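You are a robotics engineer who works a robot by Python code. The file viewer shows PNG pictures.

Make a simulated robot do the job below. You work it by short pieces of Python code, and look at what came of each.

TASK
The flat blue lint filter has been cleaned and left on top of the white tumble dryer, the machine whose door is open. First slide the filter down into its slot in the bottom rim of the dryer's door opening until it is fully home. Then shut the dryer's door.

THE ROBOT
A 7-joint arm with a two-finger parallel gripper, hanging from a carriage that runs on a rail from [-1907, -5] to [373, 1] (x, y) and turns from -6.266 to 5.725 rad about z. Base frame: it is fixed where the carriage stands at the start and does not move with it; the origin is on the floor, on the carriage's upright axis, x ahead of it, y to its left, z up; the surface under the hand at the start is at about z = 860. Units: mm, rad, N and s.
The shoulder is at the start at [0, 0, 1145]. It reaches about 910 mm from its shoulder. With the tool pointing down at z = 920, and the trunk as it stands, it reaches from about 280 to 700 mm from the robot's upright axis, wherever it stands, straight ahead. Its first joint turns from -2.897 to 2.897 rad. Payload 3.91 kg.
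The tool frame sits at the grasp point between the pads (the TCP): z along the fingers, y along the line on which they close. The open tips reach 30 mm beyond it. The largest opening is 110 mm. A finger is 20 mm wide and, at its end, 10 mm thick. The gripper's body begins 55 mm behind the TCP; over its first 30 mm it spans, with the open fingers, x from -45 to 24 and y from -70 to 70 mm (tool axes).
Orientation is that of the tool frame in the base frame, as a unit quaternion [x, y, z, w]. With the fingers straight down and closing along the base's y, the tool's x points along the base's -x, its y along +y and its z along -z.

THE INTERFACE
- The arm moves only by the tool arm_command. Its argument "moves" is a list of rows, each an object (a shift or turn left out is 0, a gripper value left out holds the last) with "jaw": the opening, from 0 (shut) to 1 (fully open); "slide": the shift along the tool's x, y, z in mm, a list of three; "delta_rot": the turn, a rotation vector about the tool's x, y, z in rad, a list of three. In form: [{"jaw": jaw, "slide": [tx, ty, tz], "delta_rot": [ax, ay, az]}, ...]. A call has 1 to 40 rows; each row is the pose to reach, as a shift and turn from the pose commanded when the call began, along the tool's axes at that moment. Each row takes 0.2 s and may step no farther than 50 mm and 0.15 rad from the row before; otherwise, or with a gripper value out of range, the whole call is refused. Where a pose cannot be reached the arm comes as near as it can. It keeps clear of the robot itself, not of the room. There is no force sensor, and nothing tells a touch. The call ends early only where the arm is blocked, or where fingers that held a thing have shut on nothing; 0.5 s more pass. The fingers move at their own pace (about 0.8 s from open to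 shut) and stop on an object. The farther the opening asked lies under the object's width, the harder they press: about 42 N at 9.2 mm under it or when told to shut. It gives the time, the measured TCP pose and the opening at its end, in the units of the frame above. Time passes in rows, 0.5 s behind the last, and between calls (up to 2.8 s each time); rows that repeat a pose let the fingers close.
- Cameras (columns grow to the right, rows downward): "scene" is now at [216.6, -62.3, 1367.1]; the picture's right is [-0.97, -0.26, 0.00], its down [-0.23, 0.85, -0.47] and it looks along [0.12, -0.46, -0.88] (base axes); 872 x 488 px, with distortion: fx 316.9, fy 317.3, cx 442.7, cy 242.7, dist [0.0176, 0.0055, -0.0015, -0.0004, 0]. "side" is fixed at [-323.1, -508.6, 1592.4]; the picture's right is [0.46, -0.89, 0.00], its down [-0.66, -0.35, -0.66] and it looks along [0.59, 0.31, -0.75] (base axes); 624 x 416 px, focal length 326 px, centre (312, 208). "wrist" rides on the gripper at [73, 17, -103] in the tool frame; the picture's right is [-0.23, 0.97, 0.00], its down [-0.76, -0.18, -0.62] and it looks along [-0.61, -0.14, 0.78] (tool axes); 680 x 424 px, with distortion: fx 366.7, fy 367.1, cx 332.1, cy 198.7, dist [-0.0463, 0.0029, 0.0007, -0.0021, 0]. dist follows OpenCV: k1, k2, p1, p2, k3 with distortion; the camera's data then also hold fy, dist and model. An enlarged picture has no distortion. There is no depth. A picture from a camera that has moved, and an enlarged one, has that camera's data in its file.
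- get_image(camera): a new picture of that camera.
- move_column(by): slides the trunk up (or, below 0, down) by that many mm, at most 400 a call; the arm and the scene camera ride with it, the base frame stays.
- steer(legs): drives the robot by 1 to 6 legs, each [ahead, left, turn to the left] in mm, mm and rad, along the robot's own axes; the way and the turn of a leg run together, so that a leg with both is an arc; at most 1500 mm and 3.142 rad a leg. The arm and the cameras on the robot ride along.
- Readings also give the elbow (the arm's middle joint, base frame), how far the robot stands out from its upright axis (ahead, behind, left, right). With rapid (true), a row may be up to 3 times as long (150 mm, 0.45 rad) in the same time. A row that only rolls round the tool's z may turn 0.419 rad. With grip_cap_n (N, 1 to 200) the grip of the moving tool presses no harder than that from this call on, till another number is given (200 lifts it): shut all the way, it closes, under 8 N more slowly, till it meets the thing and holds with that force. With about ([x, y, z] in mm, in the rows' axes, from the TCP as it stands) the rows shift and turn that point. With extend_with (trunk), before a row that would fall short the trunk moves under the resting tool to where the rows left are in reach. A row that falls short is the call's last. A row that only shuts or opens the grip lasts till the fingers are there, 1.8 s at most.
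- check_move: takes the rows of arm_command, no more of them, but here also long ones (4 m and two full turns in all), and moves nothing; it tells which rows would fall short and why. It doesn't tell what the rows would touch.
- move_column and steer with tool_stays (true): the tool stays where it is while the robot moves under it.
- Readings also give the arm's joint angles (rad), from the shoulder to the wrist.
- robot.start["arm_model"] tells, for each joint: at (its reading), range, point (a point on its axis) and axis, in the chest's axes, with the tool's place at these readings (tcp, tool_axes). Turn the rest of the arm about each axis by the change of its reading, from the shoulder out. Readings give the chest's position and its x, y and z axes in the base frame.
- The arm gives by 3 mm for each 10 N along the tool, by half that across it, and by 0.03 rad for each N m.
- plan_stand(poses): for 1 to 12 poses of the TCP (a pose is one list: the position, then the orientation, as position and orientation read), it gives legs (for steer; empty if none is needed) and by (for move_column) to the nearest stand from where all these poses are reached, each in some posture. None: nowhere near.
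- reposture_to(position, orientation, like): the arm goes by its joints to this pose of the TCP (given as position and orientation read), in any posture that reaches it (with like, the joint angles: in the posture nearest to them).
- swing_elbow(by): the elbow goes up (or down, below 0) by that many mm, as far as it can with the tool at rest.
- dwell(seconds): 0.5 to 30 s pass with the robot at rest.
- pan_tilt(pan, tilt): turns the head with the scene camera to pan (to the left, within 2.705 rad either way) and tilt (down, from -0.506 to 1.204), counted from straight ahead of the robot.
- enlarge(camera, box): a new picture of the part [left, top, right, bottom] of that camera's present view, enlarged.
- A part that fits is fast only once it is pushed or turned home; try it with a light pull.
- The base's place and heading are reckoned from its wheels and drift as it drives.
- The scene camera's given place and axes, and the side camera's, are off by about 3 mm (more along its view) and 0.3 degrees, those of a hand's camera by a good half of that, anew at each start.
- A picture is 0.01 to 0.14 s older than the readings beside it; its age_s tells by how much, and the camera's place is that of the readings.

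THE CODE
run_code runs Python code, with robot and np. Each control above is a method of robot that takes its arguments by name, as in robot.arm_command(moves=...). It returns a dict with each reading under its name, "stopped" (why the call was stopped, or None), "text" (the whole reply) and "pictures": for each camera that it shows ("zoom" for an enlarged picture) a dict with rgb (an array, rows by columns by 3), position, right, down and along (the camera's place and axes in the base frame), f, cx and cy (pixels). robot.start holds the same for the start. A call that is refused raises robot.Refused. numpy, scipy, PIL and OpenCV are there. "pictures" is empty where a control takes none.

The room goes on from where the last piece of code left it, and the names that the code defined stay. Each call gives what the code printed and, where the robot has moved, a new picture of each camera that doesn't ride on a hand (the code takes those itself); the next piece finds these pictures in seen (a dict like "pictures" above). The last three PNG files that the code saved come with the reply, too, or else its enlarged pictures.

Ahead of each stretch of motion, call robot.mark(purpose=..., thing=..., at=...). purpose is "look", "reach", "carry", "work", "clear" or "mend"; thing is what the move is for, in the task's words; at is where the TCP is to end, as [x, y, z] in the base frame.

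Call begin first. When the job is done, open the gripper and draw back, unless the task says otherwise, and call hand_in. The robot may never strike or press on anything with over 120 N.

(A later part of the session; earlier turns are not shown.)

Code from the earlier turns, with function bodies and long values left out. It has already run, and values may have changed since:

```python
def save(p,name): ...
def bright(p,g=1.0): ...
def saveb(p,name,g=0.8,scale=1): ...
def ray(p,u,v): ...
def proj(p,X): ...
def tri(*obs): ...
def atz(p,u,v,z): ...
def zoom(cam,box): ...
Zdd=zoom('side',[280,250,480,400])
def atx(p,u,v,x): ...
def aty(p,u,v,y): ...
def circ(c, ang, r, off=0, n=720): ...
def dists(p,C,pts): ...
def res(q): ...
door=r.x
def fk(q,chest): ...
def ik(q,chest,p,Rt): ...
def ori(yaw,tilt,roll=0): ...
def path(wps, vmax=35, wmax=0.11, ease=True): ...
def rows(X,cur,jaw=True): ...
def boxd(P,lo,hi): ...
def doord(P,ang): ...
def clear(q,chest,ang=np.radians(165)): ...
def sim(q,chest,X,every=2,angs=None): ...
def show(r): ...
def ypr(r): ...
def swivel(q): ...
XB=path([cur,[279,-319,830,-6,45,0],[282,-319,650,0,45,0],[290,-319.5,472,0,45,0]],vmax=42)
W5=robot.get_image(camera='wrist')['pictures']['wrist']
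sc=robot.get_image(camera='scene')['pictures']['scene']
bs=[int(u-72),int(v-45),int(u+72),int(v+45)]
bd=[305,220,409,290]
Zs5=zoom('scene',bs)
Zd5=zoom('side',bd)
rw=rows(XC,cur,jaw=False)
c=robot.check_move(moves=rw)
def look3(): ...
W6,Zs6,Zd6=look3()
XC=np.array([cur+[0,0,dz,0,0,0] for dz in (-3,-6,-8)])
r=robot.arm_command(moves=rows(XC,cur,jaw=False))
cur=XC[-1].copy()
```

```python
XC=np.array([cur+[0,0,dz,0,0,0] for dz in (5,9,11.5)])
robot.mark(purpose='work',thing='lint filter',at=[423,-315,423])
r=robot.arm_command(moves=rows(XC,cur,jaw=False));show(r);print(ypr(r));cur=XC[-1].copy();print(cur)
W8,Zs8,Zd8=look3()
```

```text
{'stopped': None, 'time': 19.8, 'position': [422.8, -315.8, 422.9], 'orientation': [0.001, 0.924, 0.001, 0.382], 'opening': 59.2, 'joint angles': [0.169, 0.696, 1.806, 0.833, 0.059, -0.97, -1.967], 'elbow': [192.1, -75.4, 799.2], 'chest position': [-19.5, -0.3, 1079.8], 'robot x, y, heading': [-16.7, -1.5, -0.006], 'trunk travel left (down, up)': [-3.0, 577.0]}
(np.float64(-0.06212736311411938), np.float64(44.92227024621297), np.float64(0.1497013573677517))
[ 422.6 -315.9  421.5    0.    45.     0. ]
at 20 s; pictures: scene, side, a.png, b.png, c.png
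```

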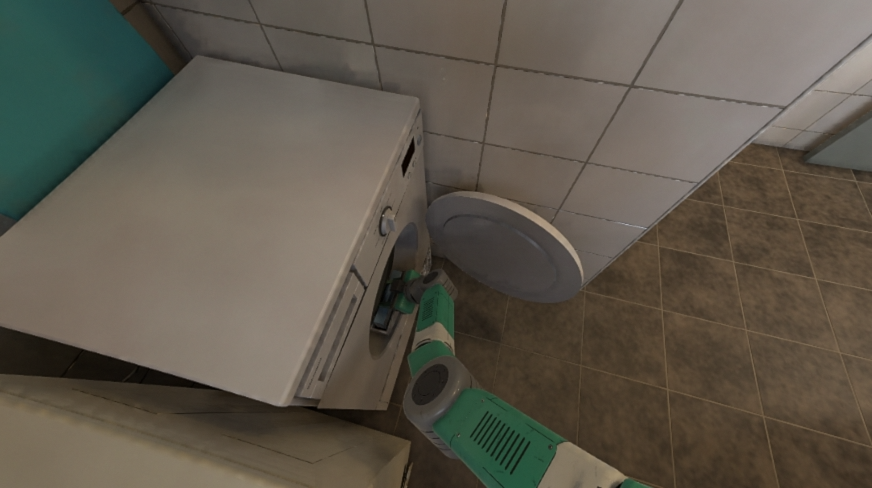

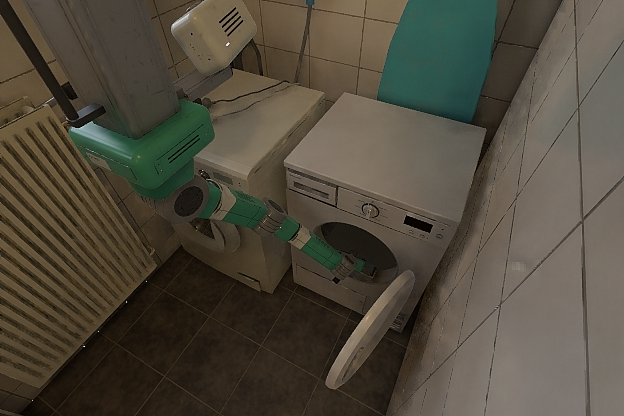

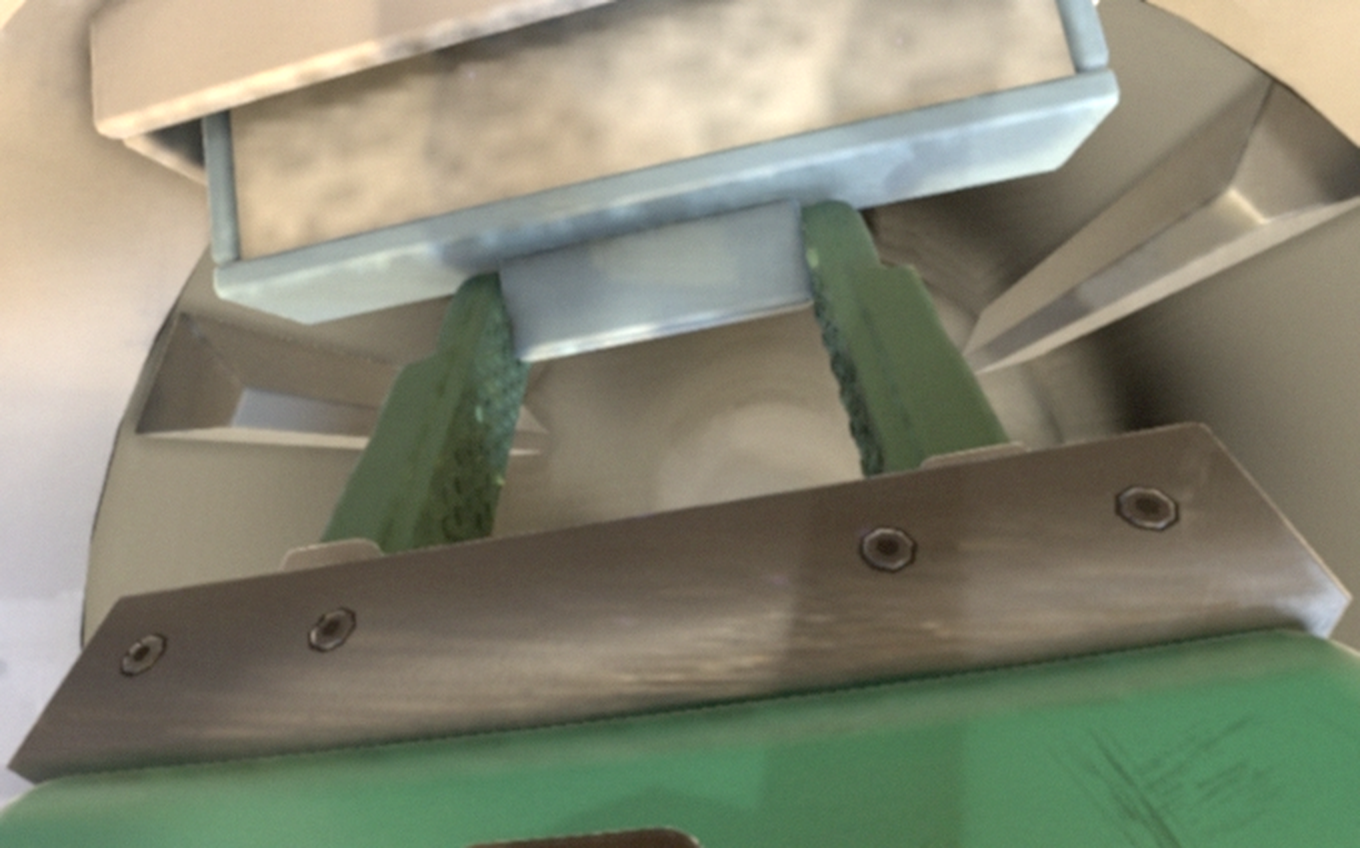

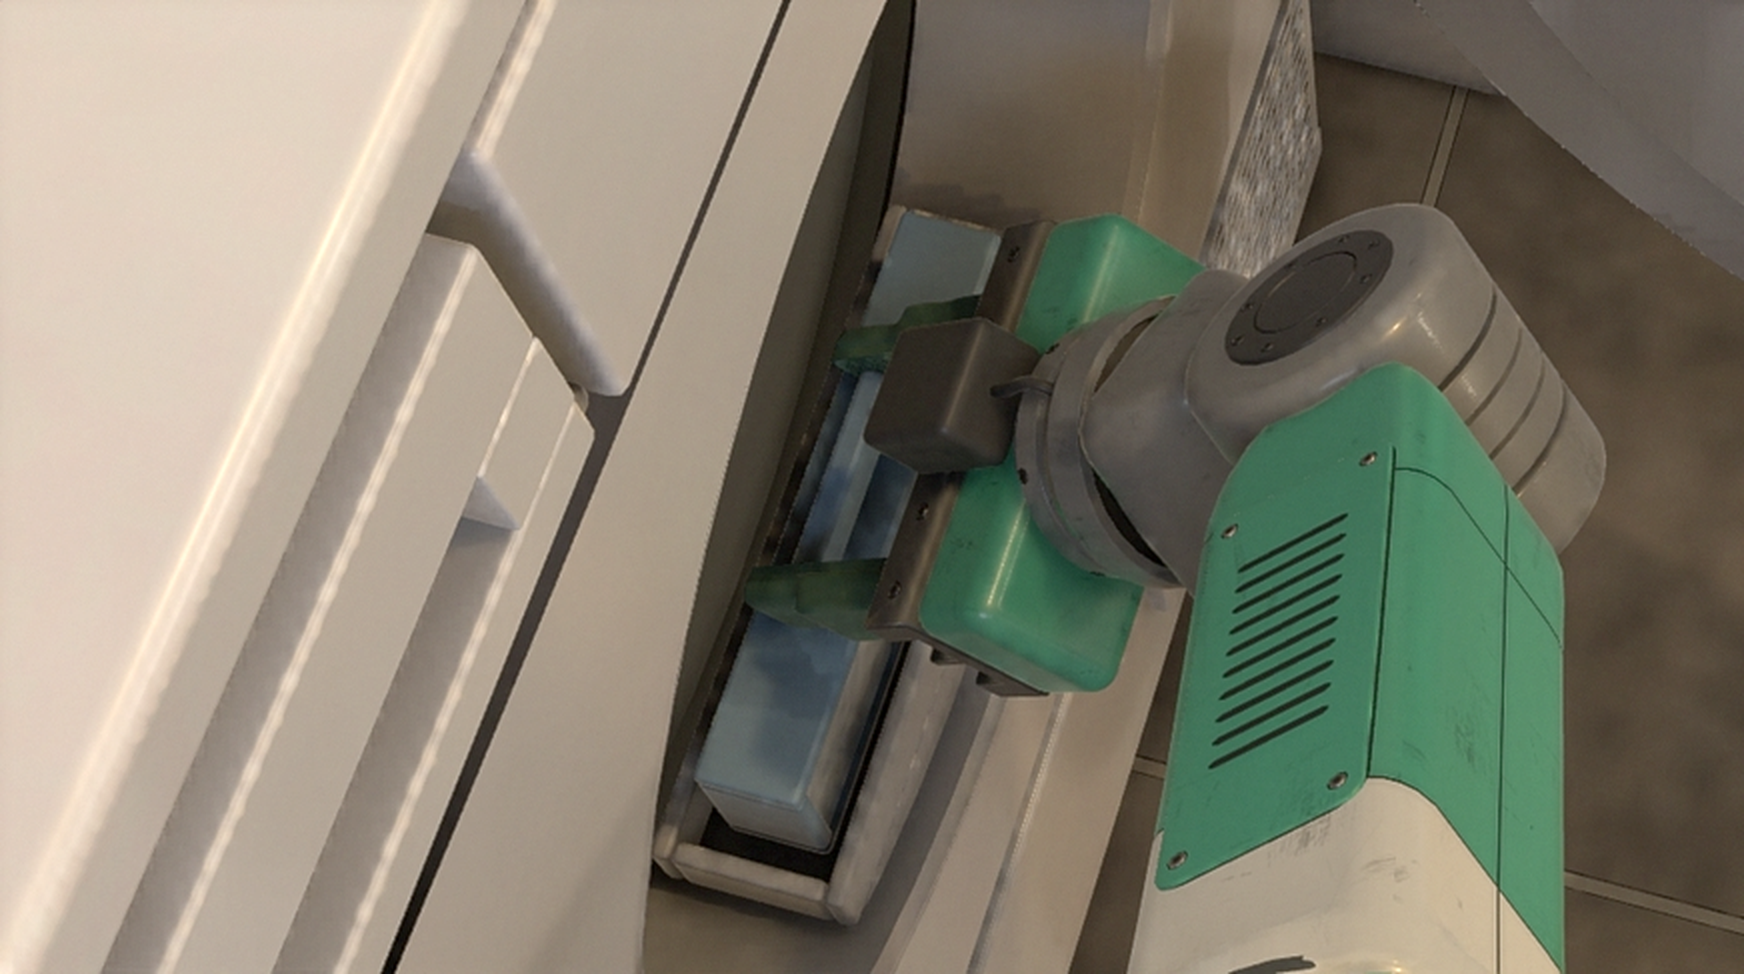

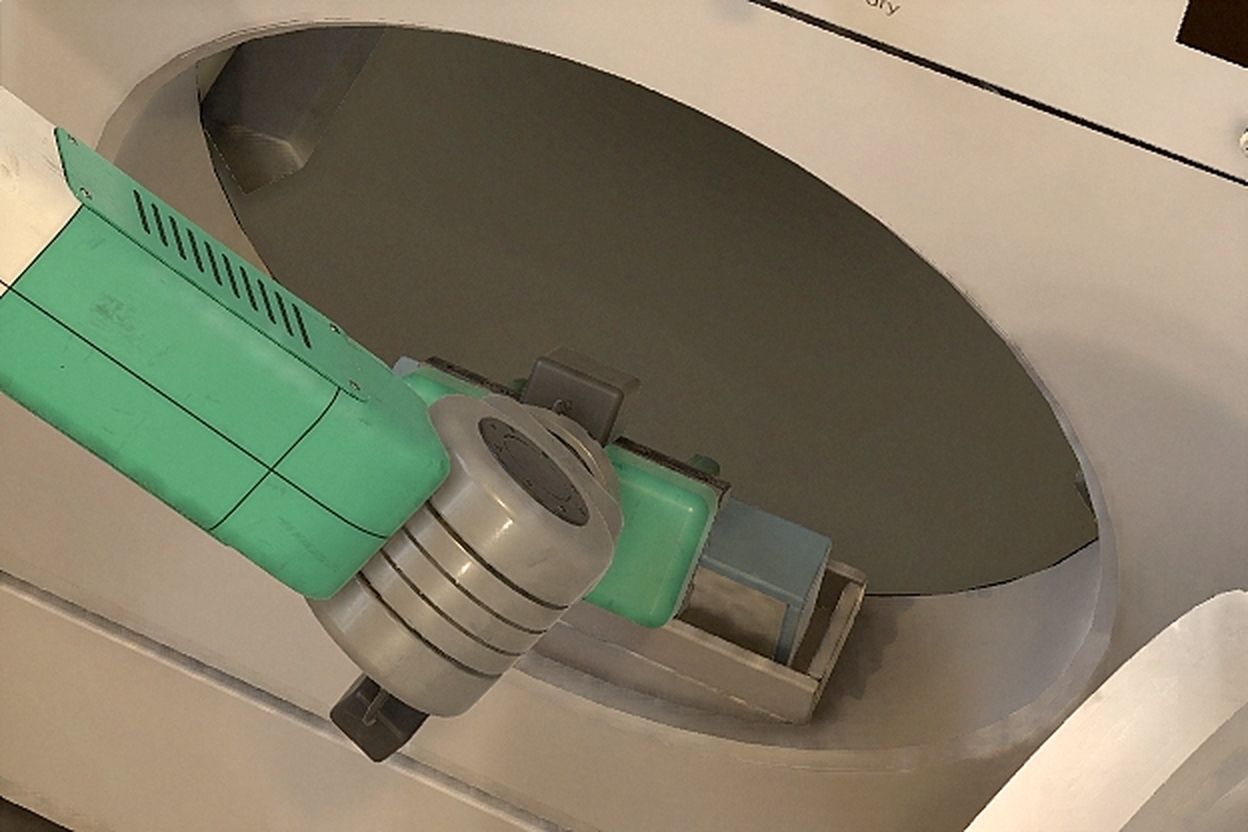

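```python
XC=np.array([cur+[0,0,dz,0,0,0] for dz in (-4,-8,-12,-15)])
robot.mark(purpose='work',thing='lint filter',at=[423,-315,420])
r=robot.arm_command(moves=rows(XC,cur,jaw=False));show(r);print(ypr(r));cur=XC[-1].copy();print(cur)
W9,Zs9,Zd9=look3()
u,v=proj(sc,[434,-235,355])[0]
Ze=zoom('scene',[int(u-26),int(v-15),int(u+26),int(v+15)]);saveb(Ze,'c.png',g=0.55,scale=1.5)
```

```text
{'stopped': None, 'time': 20.9, 'position': [424.5, -316.3, 420.1], 'orientation': [0.0, 0.922, 0.0, 0.386], 'opening': 58.9, 'joint angles': [0.201, 0.686, 1.789, 0.787, 0.077, -0.951, -1.99], 'elbow': [186.3, -79.8, 803.3], 'chest position': [-18.4, -0.1, 1081.1], 'robot x, y, heading': [-16.9, -1.5, -0.006], 'trunk travel left (down, up)': [-3.0, 577.0]}
(np.float64(-0.0), np.float64(45.43374343230588), np.float64(0.0))
[ 422.6 -315.9  406.5    0.    45.     0. ]
at 21 s; pictures: scene, side, a.png, b.png, c.png
```

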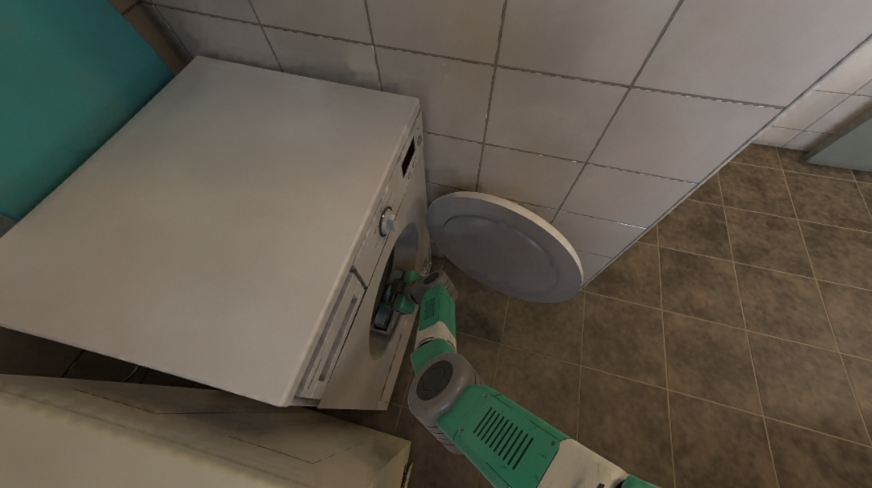

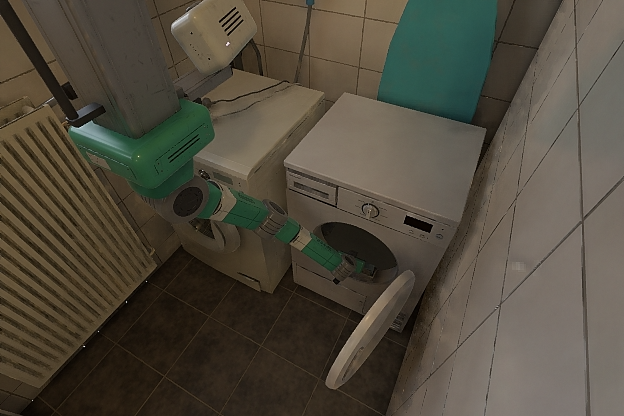

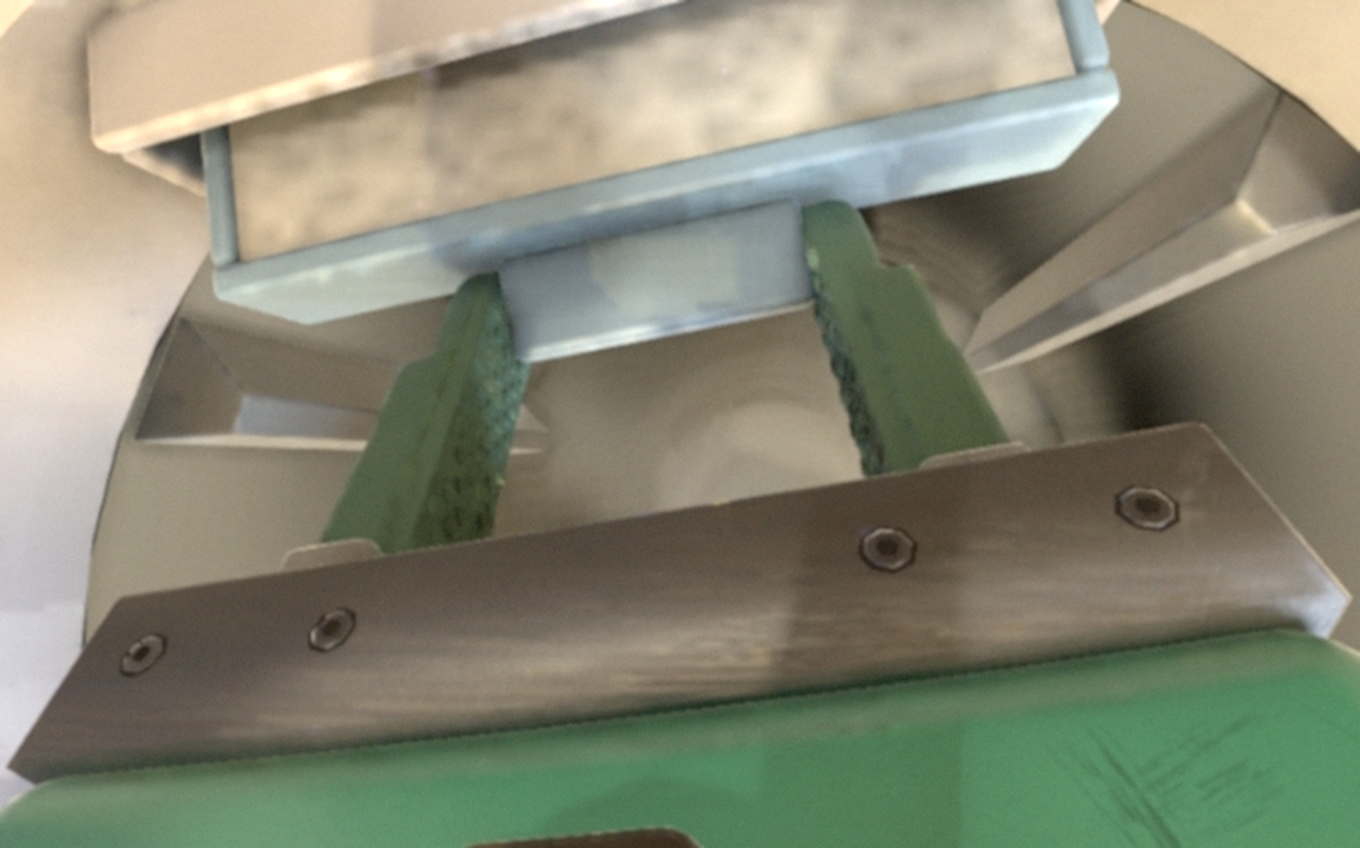

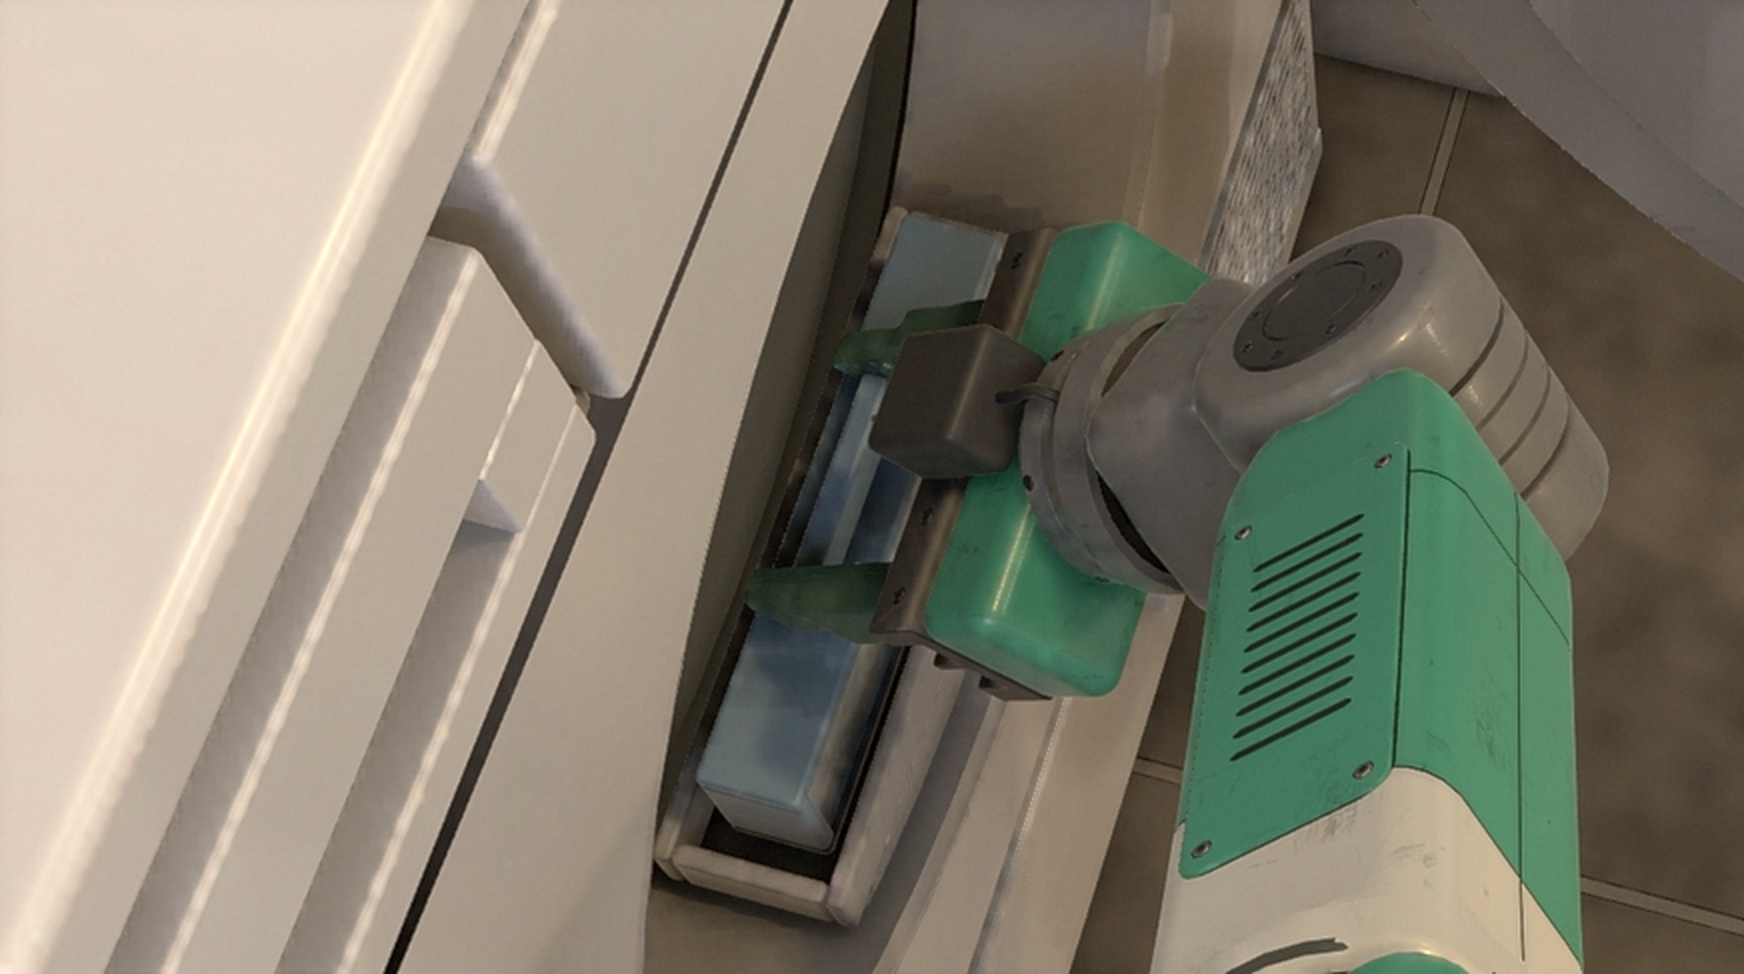

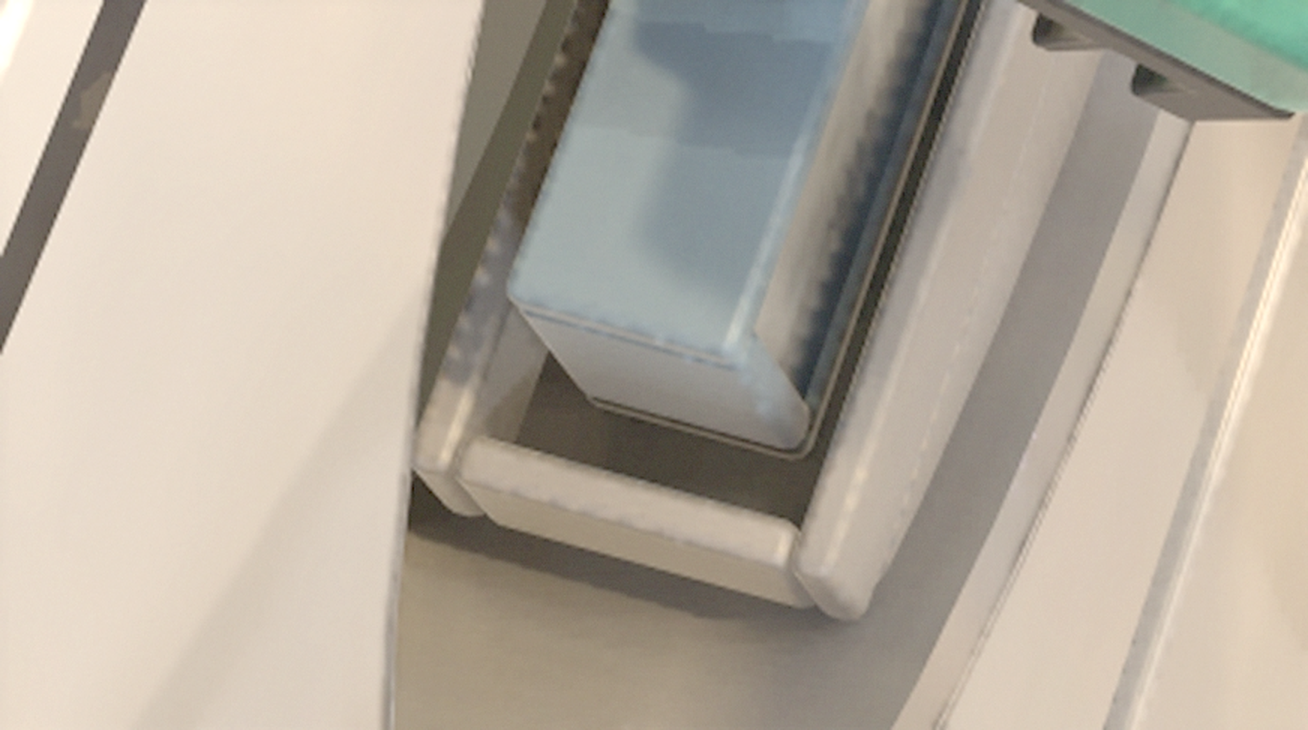

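```python
def atplane(p,u,v,P0,n):
    o,d=ray(p,u,v);return o+d*((P0-o)@n)/(d@n)
a0=door[3];e0=np.array([np.cos(a0),np.sin(a0),0]);n0=np.array([-np.sin(a0),np.cos(a0),0])
for off in (28,34,40):
    print(off,[(((X:=atplane(Zdd,u/2,v/2,door[:3]+off*n0,n0))-door[:3])@e0,X[2]-door[2]) for u,v in [(528,540),(418,728)]])
Zq=zoom('side',[315,315,390,395]);saveb(Zq,'a.png',scale=2)
Zq2=zoom('side',[355,262,430,342]);saveb(Zq2,'b.png',scale=2)
Zq3=zoom('scene',[400,180,610,310]);saveb(Zq3,'c.png',scale=2)
```

```text
28 [(np.float64(88.60550802262865), np.float64(51.85098651938375)), (np.float64(170.0922920405492), np.float64(-101.65527778427617))]
34 [(np.float64(106.95778845138386), np.float64(104.99205379452616)), (np.float64(184.34699697281914), np.float64(-40.79512434383213))]
40 [(np.float64(125.31006888013914), np.float64(158.13312106966845)), (np.float64(198.60170190508916), np.float64(20.065029096612136))]
at 21 s; pictures: a.png, b.png, c.png
```

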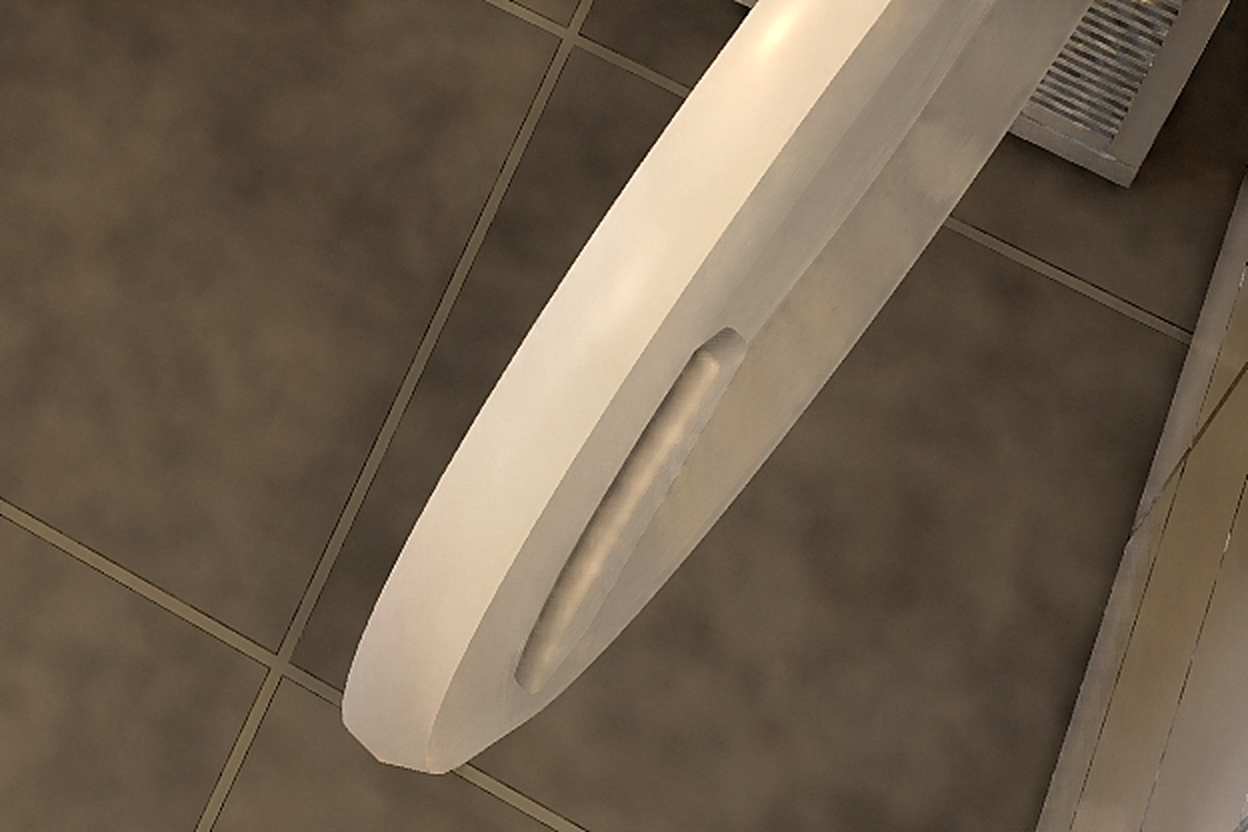

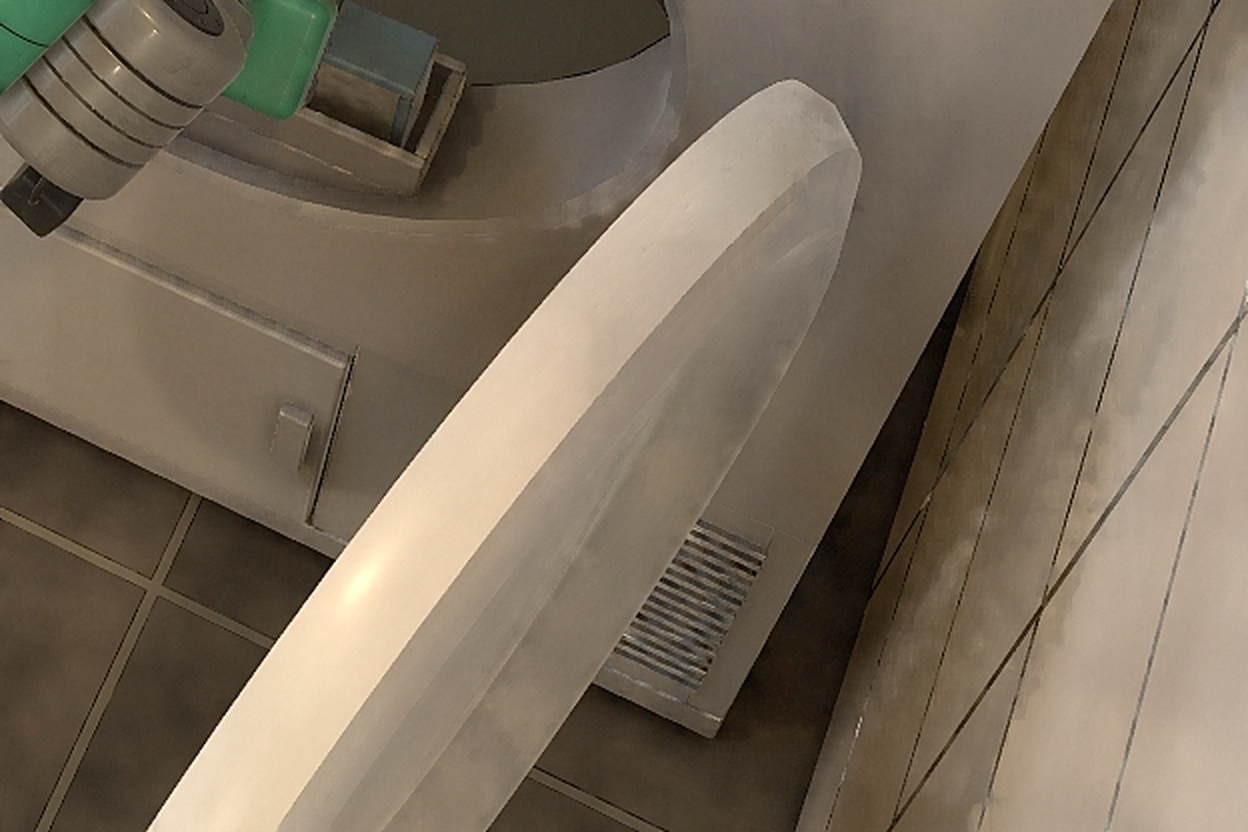

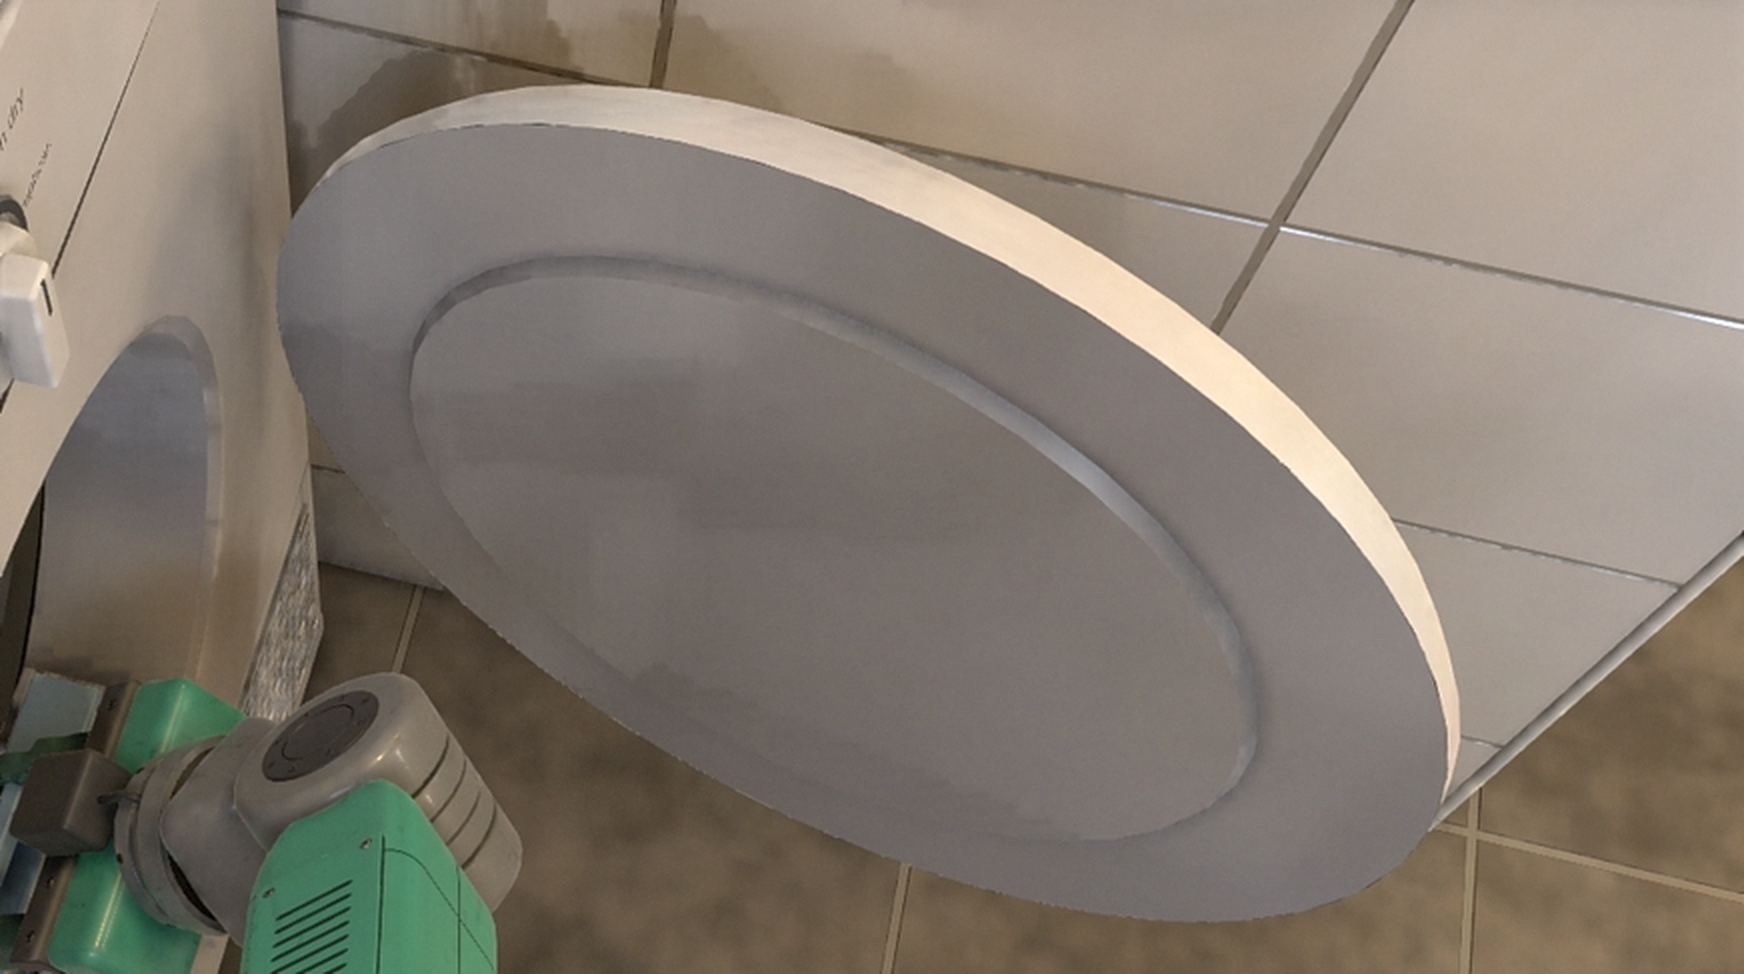

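```python
def boxpts(lo,hi,n=4): return np.array(np.meshgrid(*[np.linspace(a,b,n) for a,b in zip(lo,hi)])).reshape(3,-1).T
GB=np.vstack([boxpts([-24,-70,-110],[24,70,-55]),boxpts([-50,-22,-110],[0,22,-55]),boxpts([55,-5,-135],[100,40,-88]),boxpts([-36,-36,-200],[36,36,-110]),boxpts([-50,-50,-240],[50,50,-170])])
def gclear(x,ang):
    M=ori(*x[3:5]);B=GB@M.T+x[:3];Fp=boxpts([-10,-10-x[5]/2,-55],[10,10+x[5]/2,30])@M.T+x[:3]
    return dict(body_door=int(doord(B,np.radians(ang)).min()),fing_door=int(doord(Fp,np.radians(ang)).min()),wall=int(B[:,1].min()+663),front=int(388-B[:,0].max()))
HG=np.array([386,-548,486.])
def pushpose(ang,yaw,gap=0,rad=350,zc=622,th=32):
    a=np.radians(ang);e=np.array([np.cos(a),np.sin(a),0]);nn=np.array([-np.sin(a),np.cos(a),0])
    M=ori(yaw,45);tip=M@[-10,0,30];sup=(boxpts([-10,-9,20],[10,9,30],2)@M.T-tip)@(-nn)
    p=HG+rad*e+(th+gap+sup.max())*nn;p[2]=zc
    return np.r_[p-tip,yaw,45,0]
rel=np.array([400,-316,446,0,45,80.])
cb=rel+[-200,0,0,0,0,0];chb=[-220,0,1080]
P0=pushpose(165,10,gap=22);print(P0)
XD=path([cb,[90,-335,600,0,45,30],[-15,-400,722,3,45,0],[-35,-490,715,8,45,0],P0],vmax=42)
qn=np.array(r['joint angles']);qn=ik(qn,np.array([-20,0,1080.]),rel[:3],ori(0,45))[0]
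qd=sim(qn,chb,XD,2)
for x in XD: print(x.round(0),gclear(x,165))
angs=np.r_[165,np.linspace(162,96,13),93,90]
XE=np.array([pushpose(a,10*(a-90)/75) for a in angs])
qe=sim(qd,chb,XE,2,angs)
for x,a in zip(XE,angs): print(a,x.round(0),gclear(x,a))
```

```text
[   3.984 -522.364  636.142   10.      45.       0.   ]
0 [ 192. -316.  458.    0.   45.] q [-0.    0.69  1.88  1.13  0.1  -1.15 -1.92] elb [ -1. -35. 799.] e 0.0 {'wash': 216, 'dry': 292, 'knob': 303, 'door': 80, 'wall': 298}
2 [ 154. -320.  513.    0.   45.] q [-0.13  0.72  1.95  1.43  0.1  -1.37 -1.87] elb [  6.  -5. 803.] e 0.0 {'wash': 203, 'dry': 312, 'knob': 318, 'door': 68, 'wall': 294}
4 [ 108. -330.  577.    0.   45.] q [-0.16  0.73  1.96  1.69  0.09 -1.6  -1.83] elb [  9.   3. 805.] e 0.0 {'wash': 198, 'dry': 309, 'knob': 346, 'door': 83, 'wall': 284}
6 [  60. -345.  639.    0.   45.] q [-0.1   0.72  1.9   1.88  0.08 -1.83 -1.8 ] elb [  9. -13. 805.] e 0.0 {'wash': 202, 'dry': 309, 'knob': 375, 'door': 131, 'wall': 269}
8 [  14. -370.  698.    1.   45.] q [ 0.04  0.36  1.53  1.97  0.47 -1.96 -1.41] elb [-96. -42. 747.] e 0.0 {'wash': 311, 'dry': 414, 'knob': 436, 'door': 190, 'wall': 241}
10 [ -25. -428.  721.    4.   45.] q [ 0.84  0.3   0.74  1.81  0.65 -1.99 -1.34] elb [-151. -114.  748.] e 0.0 {'wash': 384, 'dry': 468, 'knob': 475, 'door': 210, 'wall': 175}
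12 [ -32. -502.  705.    9.   45.] q [ 1.11  0.5   0.54  1.45  0.58 -1.96 -1.53] elb [-150. -186.  782.] e 0.0 {'wash': 412, 'dry': 467, 'knob': 459, 'door': 193, 'wall': 90}
14 [  -3. -522.  648.   10.   45.] q [ 1.13  0.55  0.51  1.19  0.53 -1.79 -1.64] elb [-145. -200.  793.] e 0.0 {'wash': 415, 'dry': 463, 'knob': 451, 'door': 146, 'wall': 68}
15 [   4. -522.  636.   10.   45.] q [ 1.13  0.55  0.5   1.14  0.53 -1.75 -1.66] elb [-144. -201.  794.] e 0.0 {'wash': 415, 'dry': 462, 'knob': 449, 'door': 135, 'wall': 67}
[ 192. -316.  458.    0.   45.   76.] {'body_door': 64, 'fing_door': 107, 'wall': 276, 'front': 199}
[ 177. -317.  481.    0.   45.   68.] {'body_door': 60, 'fing_door': 106, 'wall': 275, 'front': 214}
[ 154. -320.  513.    0.   45.   57.] {'body_door': 59, 'fing_door': 103, 'wall': 272, 'front': 237}
[ 131. -325.  545.    0.   45.   46.] {'body_door': 49, 'fing_door': 97, 'wall': 268, 'front': 260}
[ 108. -330.  577.    0.   45.   37.] {'body_door': 38, 'fing_door': 91, 'wall': 262, 'front': 283}
[  84. -337.  608.    0.   45.   28.] {'body_door': 29, 'fing_door': 82, 'wall': 256, 'front': 307}
[  60. -345.  639.    0.   45.   20.] {'body_door': 22, 'fing_door': 74, 'wall': 247, 'front': 330}
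[  37. -355.  670.    1.   45.   12.] {'body_door': 41, 'fing_door': 69, 'wall': 236, 'front': 353}
[  14. -370.  698.    1.   45.    6.] {'body_door': 74, 'fing_door': 59, 'wall': 221, 'front': 377}
[ -10. -392.  720.    3.   45.    0.] {'body_door': 101, 'fing_door': 47, 'wall': 196, 'front': 400}
[ -25. -428.  721.    4.   45.    0.] {'body_door': 111, 'fing_door': 35, 'wall': 157, 'front': 414}
[ -32. -467.  718.    7.   45.    0.] {'body_door': 115, 'fing_door': 31, 'wall': 115, 'front': 421}
[ -32. -502.  705.    9.   45.    0.] {'body_door': 109, 'fing_door': 24, 'wall': 77, 'front': 419}
[ -16. -517.  672.   10.   45.    0.] {'body_door': 77, 'fing_door': 18, 'wall': 60, 'front': 403}
[  -3. -522.  648.   10.   45.    0.] {'body_door': 53, 'fing_door': 19, 'wall': 56, 'front': 390}
[   4. -522.  636.   10.   45.    0.] {'body_door': 41, 'fing_door': 18, 'wall': 55, 'front': 383}
0 [  10. -501.  636.   10.   45.] q [ 1.08  0.48  0.52  1.25  0.56 -1.77 -1.61] elb [-144. -180.  781.] e 0.0 {'wash': 404, 'dry': 461, 'knob': 451, 'door': 130, 'wall': 88}
2 [  21. -449.  636.    9.   45.] q [ 0.95  0.32  0.54  1.48  0.64 -1.76 -1.49] elb [-153. -128.  753.] e 0.0 {'wash': 390, 'dry': 461, 'knob': 441, 'door': 132, 'wall': 143}
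4 [  48. -385.  636.    7.   45.] q [ 0.81  0.14  0.52  1.7   0.72 -1.68 -1.32] elb [-178.  -71.  732.] e 0.0 {'wash': 396, 'dry': 436, 'knob': 410, 'door': 138, 'wall': 211}
6 [  86. -328.  636.    6.   45.] q [ 0.69 -0.    0.44  1.85  0.73 -1.54 -1.14] elb [-204.  -34.  724.] e 0.0 {'wash': 415, 'dry': 398, 'knob': 372, 'door': 144, 'wall': 272}
8 [ 134. -278.  636.    4.   45.] q [ 0.59 -0.06  0.34  1.91  0.67 -1.4  -0.96] elb [-216.  -17.  723.] e 0.0 {'wash': 380, 'dry': 350, 'knob': 325, 'door': 146, 'wall': 325}
10 [ 191. -240.  636.    3.   45.] q [ 0.5  -0.04  0.23  1.89  0.56 -1.28 -0.79] elb [-206.  -18.  723.] e 0.0 {'wash': 320, 'dry': 293, 'knob': 275, 'door': 146, 'wall': 367}
12 [ 255. -212.  636.    2.   45.] q [ 0.43  0.04  0.15  1.8   0.45 -1.19 -0.64] elb [-175.  -27.  726.] e 0.0 {'wash': 259, 'dry': 229, 'knob': 224, 'door': 144, 'wall': 398}
14 [ 307. -200.  636.    0.   45.] q [ 0.38  0.15  0.11  1.67  0.37 -1.13 -0.55] elb [-139.  -37.  734.] e 0.0 {'wash': 220, 'dry': 177, 'knob': 184, 'door': 141, 'wall': 413}
15 [ 326. -198.  636.    0.   45.] q [ 0.37  0.19  0.1   1.62  0.35 -1.11 -0.52] elb [-125.  -41.  738.] e 0.0 {'wash': 209, 'dry': 159, 'knob': 170, 'door': 140, 'wall': 417}
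165.0 [  10. -501.  636.   10.   45.    0.] {'body_door': 31, 'fing_door': 0, 'wall': 76, 'front': 377}
162.0 [  13. -483.  636.   10.   45.    0.] {'body_door': 31, 'fing_door': 0, 'wall': 95, 'front': 374}
156.5 [  21. -449.  636.    9.   45.    0.] {'body_door': 33, 'fing_door': 0, 'wall': 130, 'front': 366}
151.0 [  33. -417.  636.    8.   45.    0.] {'body_door': 34, 'fing_door': 0, 'wall': 163, 'front': 355}
145.5 [  48. -385.  636.    7.   45.    0.] {'body_door': 35, 'fing_door': 0, 'wall': 196, 'front': 341}
140.0 [  65. -356.  636.    7.   45.    0.] {'body_door': 36, 'fing_door': 0, 'wall': 226, 'front': 323}
134.5 [  86. -328.  636.    6.   45.    0.] {'body_door': 36, 'fing_door': 0, 'wall': 255, 'front': 303}
129.0 [ 109. -302.  636.    5.   45.    0.] {'body_door': 37, 'fing_door': 0, 'wall': 282, 'front': 280}
123.5 [ 134. -278.  636.    4.   45.    0.] {'body_door': 37, 'fing_door': 0, 'wall': 307, 'front': 255}
118.0 [ 162. -258.  636.    4.   45.    0.] {'body_door': 37, 'fing_door': 0, 'wall': 329, 'front': 228}
112.5 [ 191. -240.  636.    3.   45.    0.] {'body_door': 36, 'fing_door': 0, 'wall': 348, 'front': 198}
107.0 [ 223. -224.  636.    2.   45.    0.] {'body_door': 35, 'fing_door': 0, 'wall': 364, 'front': 168}
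101.5 [ 255. -212.  636.    2.   45.    0.] {'body_door': 34, 'fing_door': 0, 'wall': 378, 'front': 135}
96.0 [ 288. -204.  636.    1.   45.    0.] {'body_door': 32, 'fing_door': 0, 'wall': 387, 'front': 102}
93.0 [ 307. -200.  636.    0.   45.    0.] {'body_door': 31, 'fing_door': 0, 'wall': 391, 'front': 84}
90.0 [ 326. -198.  636.    0.   45.    0.] {'body_door': 29, 'fing_door': 0, 'wall': 395, 'front': 65}
at 21 s; pictures: none, as the robot has not moved
```

```python
cb=rel+[-290,0,0,0,0,0];chb=[-310,0,1080]
P0=pushpose(165,5,gap=24);print(P0)
def doorreach(c): return path([c,[30,-322,600,0,45,30],[-25,-395,722,0,45,0],[-38,-492,718,3,45,0],P0],vmax=42)
XD=doorreach(cb)
qd=sim(qn,chb,XD,2)
for x in np.vstack([cb,XD]): print(x.round(0),gclear(x,165))
XE=np.array([pushpose(a,5*(a-90)/75) for a in angs])
qe=sim(qd,chb,XE,3,angs)
print(clear(qn,chb))
```

```text
[   3.067 -522.139  636.142    5.      45.       0.   ]
0 [ 103. -316.  458.    0.   45.] q [-0.    0.7   1.88  1.13  0.09 -1.15 -1.91] elb [-91. -35. 800.] e 0.0 {'wash': 303, 'dry': 381, 'knob': 385, 'door': 61, 'wall': 298}
2 [  71. -317.  519.    0.   45.] q [-0.15  0.73  1.95  1.45  0.09 -1.37 -1.85] elb [-81.  -1. 805.] e 0.0 {'wash': 288, 'dry': 399, 'knob': 398, 'door': 81, 'wall': 297}
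4 [  34. -321.  592.    0.   45.] q [-0.21  0.76  1.96  1.73  0.07 -1.6  -1.8 ] elb [-72.  14. 813.] e 0.0 {'wash': 278, 'dry': 391, 'knob': 421, 'door': 129, 'wall': 293}
6 [   4. -341.  664.    0.   45.] q [-0.13  0.78  1.85  1.91  0.03 -1.81 -1.75] elb [-64.  -3. 820.] e 0.0 {'wash': 272, 'dry': 382, 'knob': 438, 'door': 183, 'wall': 274}
8 [ -23. -389.  721.    0.   45.] q [ 0.09  0.8   1.65  1.91 -0.02 -1.97 -1.72] elb [-62. -61. 829.] e 0.0 {'wash': 283, 'dry': 380, 'knob': 427, 'door': 225, 'wall': 226}
10 [ -36. -469.  720.    2.   45.] q [ 0.42  0.83  1.44  1.62 -0.06 -1.95 -1.77] elb [ -82. -143.  845.] e 0.0 {'wash': 332, 'dry': 399, 'knob': 407, 'door': 214, 'wall': 141}
12 [ -17. -518.  673.    4.   45.] q [ 0.62  0.87  1.35  1.27 -0.09 -1.77 -1.83] elb [-106. -190.  856.] e 0.0 {'wash': 376, 'dry': 423, 'knob': 416, 'door': 173, 'wall': 85}
14 [   3. -522.  636.    5.   45.] q [ 0.66  0.86  1.34  1.1  -0.09 -1.64 -1.85] elb [-115. -197.  855.] e 0.0 {'wash': 387, 'dry': 432, 'knob': 422, 'door': 139, 'wall': 80}
[ 110. -316.  446.    0.   45.   80.] {'body_door': 52, 'fing_door': 84, 'wall': 277, 'front': 281}
[ 103. -316.  458.    0.   45.   76.] {'body_door': 50, 'fing_door': 84, 'wall': 276, 'front': 288}
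[  90. -316.  483.    0.   45.   67.] {'body_door': 46, 'fing_door': 85, 'wall': 276, 'front': 301}
[  71. -317.  519.    0.   45.   55.] {'body_door': 41, 'fing_door': 85, 'wall': 275, 'front': 320}
[  52. -319.  555.    0.   45.   43.] {'body_door': 38, 'fing_door': 84, 'wall': 273, 'front': 339}
[  34. -321.  592.    0.   45.   32.] {'body_door': 37, 'fing_door': 83, 'wall': 271, 'front': 357}
[  18. -327.  628.    0.   45.   23.] {'body_door': 43, 'fing_door': 83, 'wall': 265, 'front': 373}
[   4. -341.  664.    0.   45.   14.] {'body_door': 65, 'fing_door': 77, 'wall': 252, 'front': 388}
[ -10. -360.  697.    0.   45.    6.] {'body_door': 92, 'fing_door': 65, 'wall': 233, 'front': 401}
[ -23. -389.  721.    0.   45.    0.] {'body_door': 113, 'fing_door': 53, 'wall': 204, 'front': 414}
[ -31. -429.  721.    1.   45.    0.] {'body_door': 118, 'fing_door': 40, 'wall': 163, 'front': 422}
[ -36. -469.  720.    2.   45.    0.] {'body_door': 120, 'fing_door': 35, 'wall': 120, 'front': 427}
[ -34. -505.  708.    4.   45.    0.] {'body_door': 110, 'fing_door': 28, 'wall': 82, 'front': 423}
[ -17. -518.  673.    4.   45.    0.] {'body_door': 76, 'fing_door': 21, 'wall': 67, 'front': 406}
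[  -4. -522.  649.    5.   45.    0.] {'body_door': 52, 'fing_door': 21, 'wall': 63, 'front': 393}
[   3. -522.  636.    5.   45.    0.] {'body_door': 39, 'fing_door': 20, 'wall': 62, 'front': 386}
0 [   9. -499.  636.    5.   45.] q [ 0.56  0.83  1.38  1.21 -0.06 -1.67 -1.83] elb [-104. -172.  844.] e 0.0 {'wash': 365, 'dry': 421, 'knob': 418, 'door': 132, 'wall': 103}
3 [  32. -415.  636.    4.   45.] q [ 0.19  0.73  1.56  1.53  0.04 -1.72 -1.75] elb [-83. -82. 816.] e 0.0 {'wash': 309, 'dry': 401, 'knob': 415, 'door': 134, 'wall': 189}
6 [  85. -326.  636.    3.   45.] q [-0.2   0.74  1.75  1.72  0.06 -1.62 -1.63] elb [-74.  11. 812.] e 0.0 {'wash': 280, 'dry': 392, 'knob': 373, 'door': 142, 'wall': 281}
9 [ 162. -257.  636.    2.   45.] q [-0.43  0.82  1.81  1.72 -0.01 -1.43 -1.53] elb [-63.  72. 831.] e 0.0 {'wash': 268, 'dry': 323, 'knob': 302, 'door': 146, 'wall': 353}
12 [ 255. -212.  636.    1.   45.] q [-0.45  0.91  1.74  1.52 -0.13 -1.2  -1.42] elb [-43.  87. 858.] e 0.0 {'wash': 215, 'dry': 230, 'knob': 225, 'door': 145, 'wall': 400}
15 [ 326. -198.  636.    0.   45.] q [-0.35  0.98  1.65  1.27 -0.23 -1.02 -1.33] elb [-21.  66. 880.] e 0.0 {'wash': 173, 'dry': 159, 'knob': 170, 'door': 140, 'wall': 417}
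{'wash': 308, 'dry': 375, 'knob': 384, 'door': 60, 'wall': 299}
at 21 s; pictures: none, as the robot has not moved
```

```python
b=cur.copy()
XR=np.array([[b[0],b[1],413,0,45,0],[b[0],b[1],418,0,45,0],[b[0],b[1],418,0,45,80],[b[0]-4,b[1],426,0,45,80],[b[0]-13,b[1],438,0,45,80],rel])
robot.mark(purpose='clear',thing='lint filter',at=[110,-316,447])
r=robot.arm_command(moves=rows(XR,cur));show(r);cur=XR[-1].copy()
if r['stopped'] is None and r['opening']>75:
    r=robot.steer(legs=[[-290,0,0]]);show(r);print(ypr(r));cur[0]-=290
W10=robot.get_image(camera='wrist')['pictures']['wrist'];saveb(W10,'a.png',scale=2)
sc=robot.get_image(camera='scene')['pictures']['scene']
u,v=proj(sc,[425,-319,380])[0]
Zs10=zoom('scene',[int(u-72),int(v-45),int(u+72),int(v+45)]);saveb(Zs10,'b.png',scale=2)
Zd10=zoom('side',[325,238,385,288]);saveb(Zd10,'c.png',scale=2)
```

```text
{'stopped': None, 'time': 22.6, 'position': [398.9, -314.7, 448.9], 'orientation': [0.002, 0.925, 0.002, 0.38], 'opening': 80.0, 'joint angles': [0.038, 0.707, 1.883, 1.059, 0.066, -1.112, -1.939], 'elbow': [203.0, -45.7, 803.6], 'chest position': [-18.9, -0.1, 1080.8], 'robot x, y, heading': [-16.8, -1.5, -0.006], 'trunk travel left (down, up)': [-3.0, 577.0]}
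{'stopped': None, 'time': 24.9, 'position': [108.1, -316.4, 446.8], 'orientation': [0.001, 0.925, 0.002, 0.381], 'opening': 80.0, 'joint angles': [0.04, 0.707, 1.881, 1.054, 0.066, -1.112, -1.939], 'elbow': [-91.1, -45.8, 801.5], 'chest position': [-311.8, -1.2, 1079.9], 'robot x, y, heading': [-309.8, -4.6, -0.004], 'trunk travel left (down, up)': [-3.0, 577.0]}
(np.float64(-0.018663846996102018), np.float64(44.77268951960836), np.float64(0.255452552206431))
at 25 s; pictures: scene, side, a.png, b.png, c.png
```

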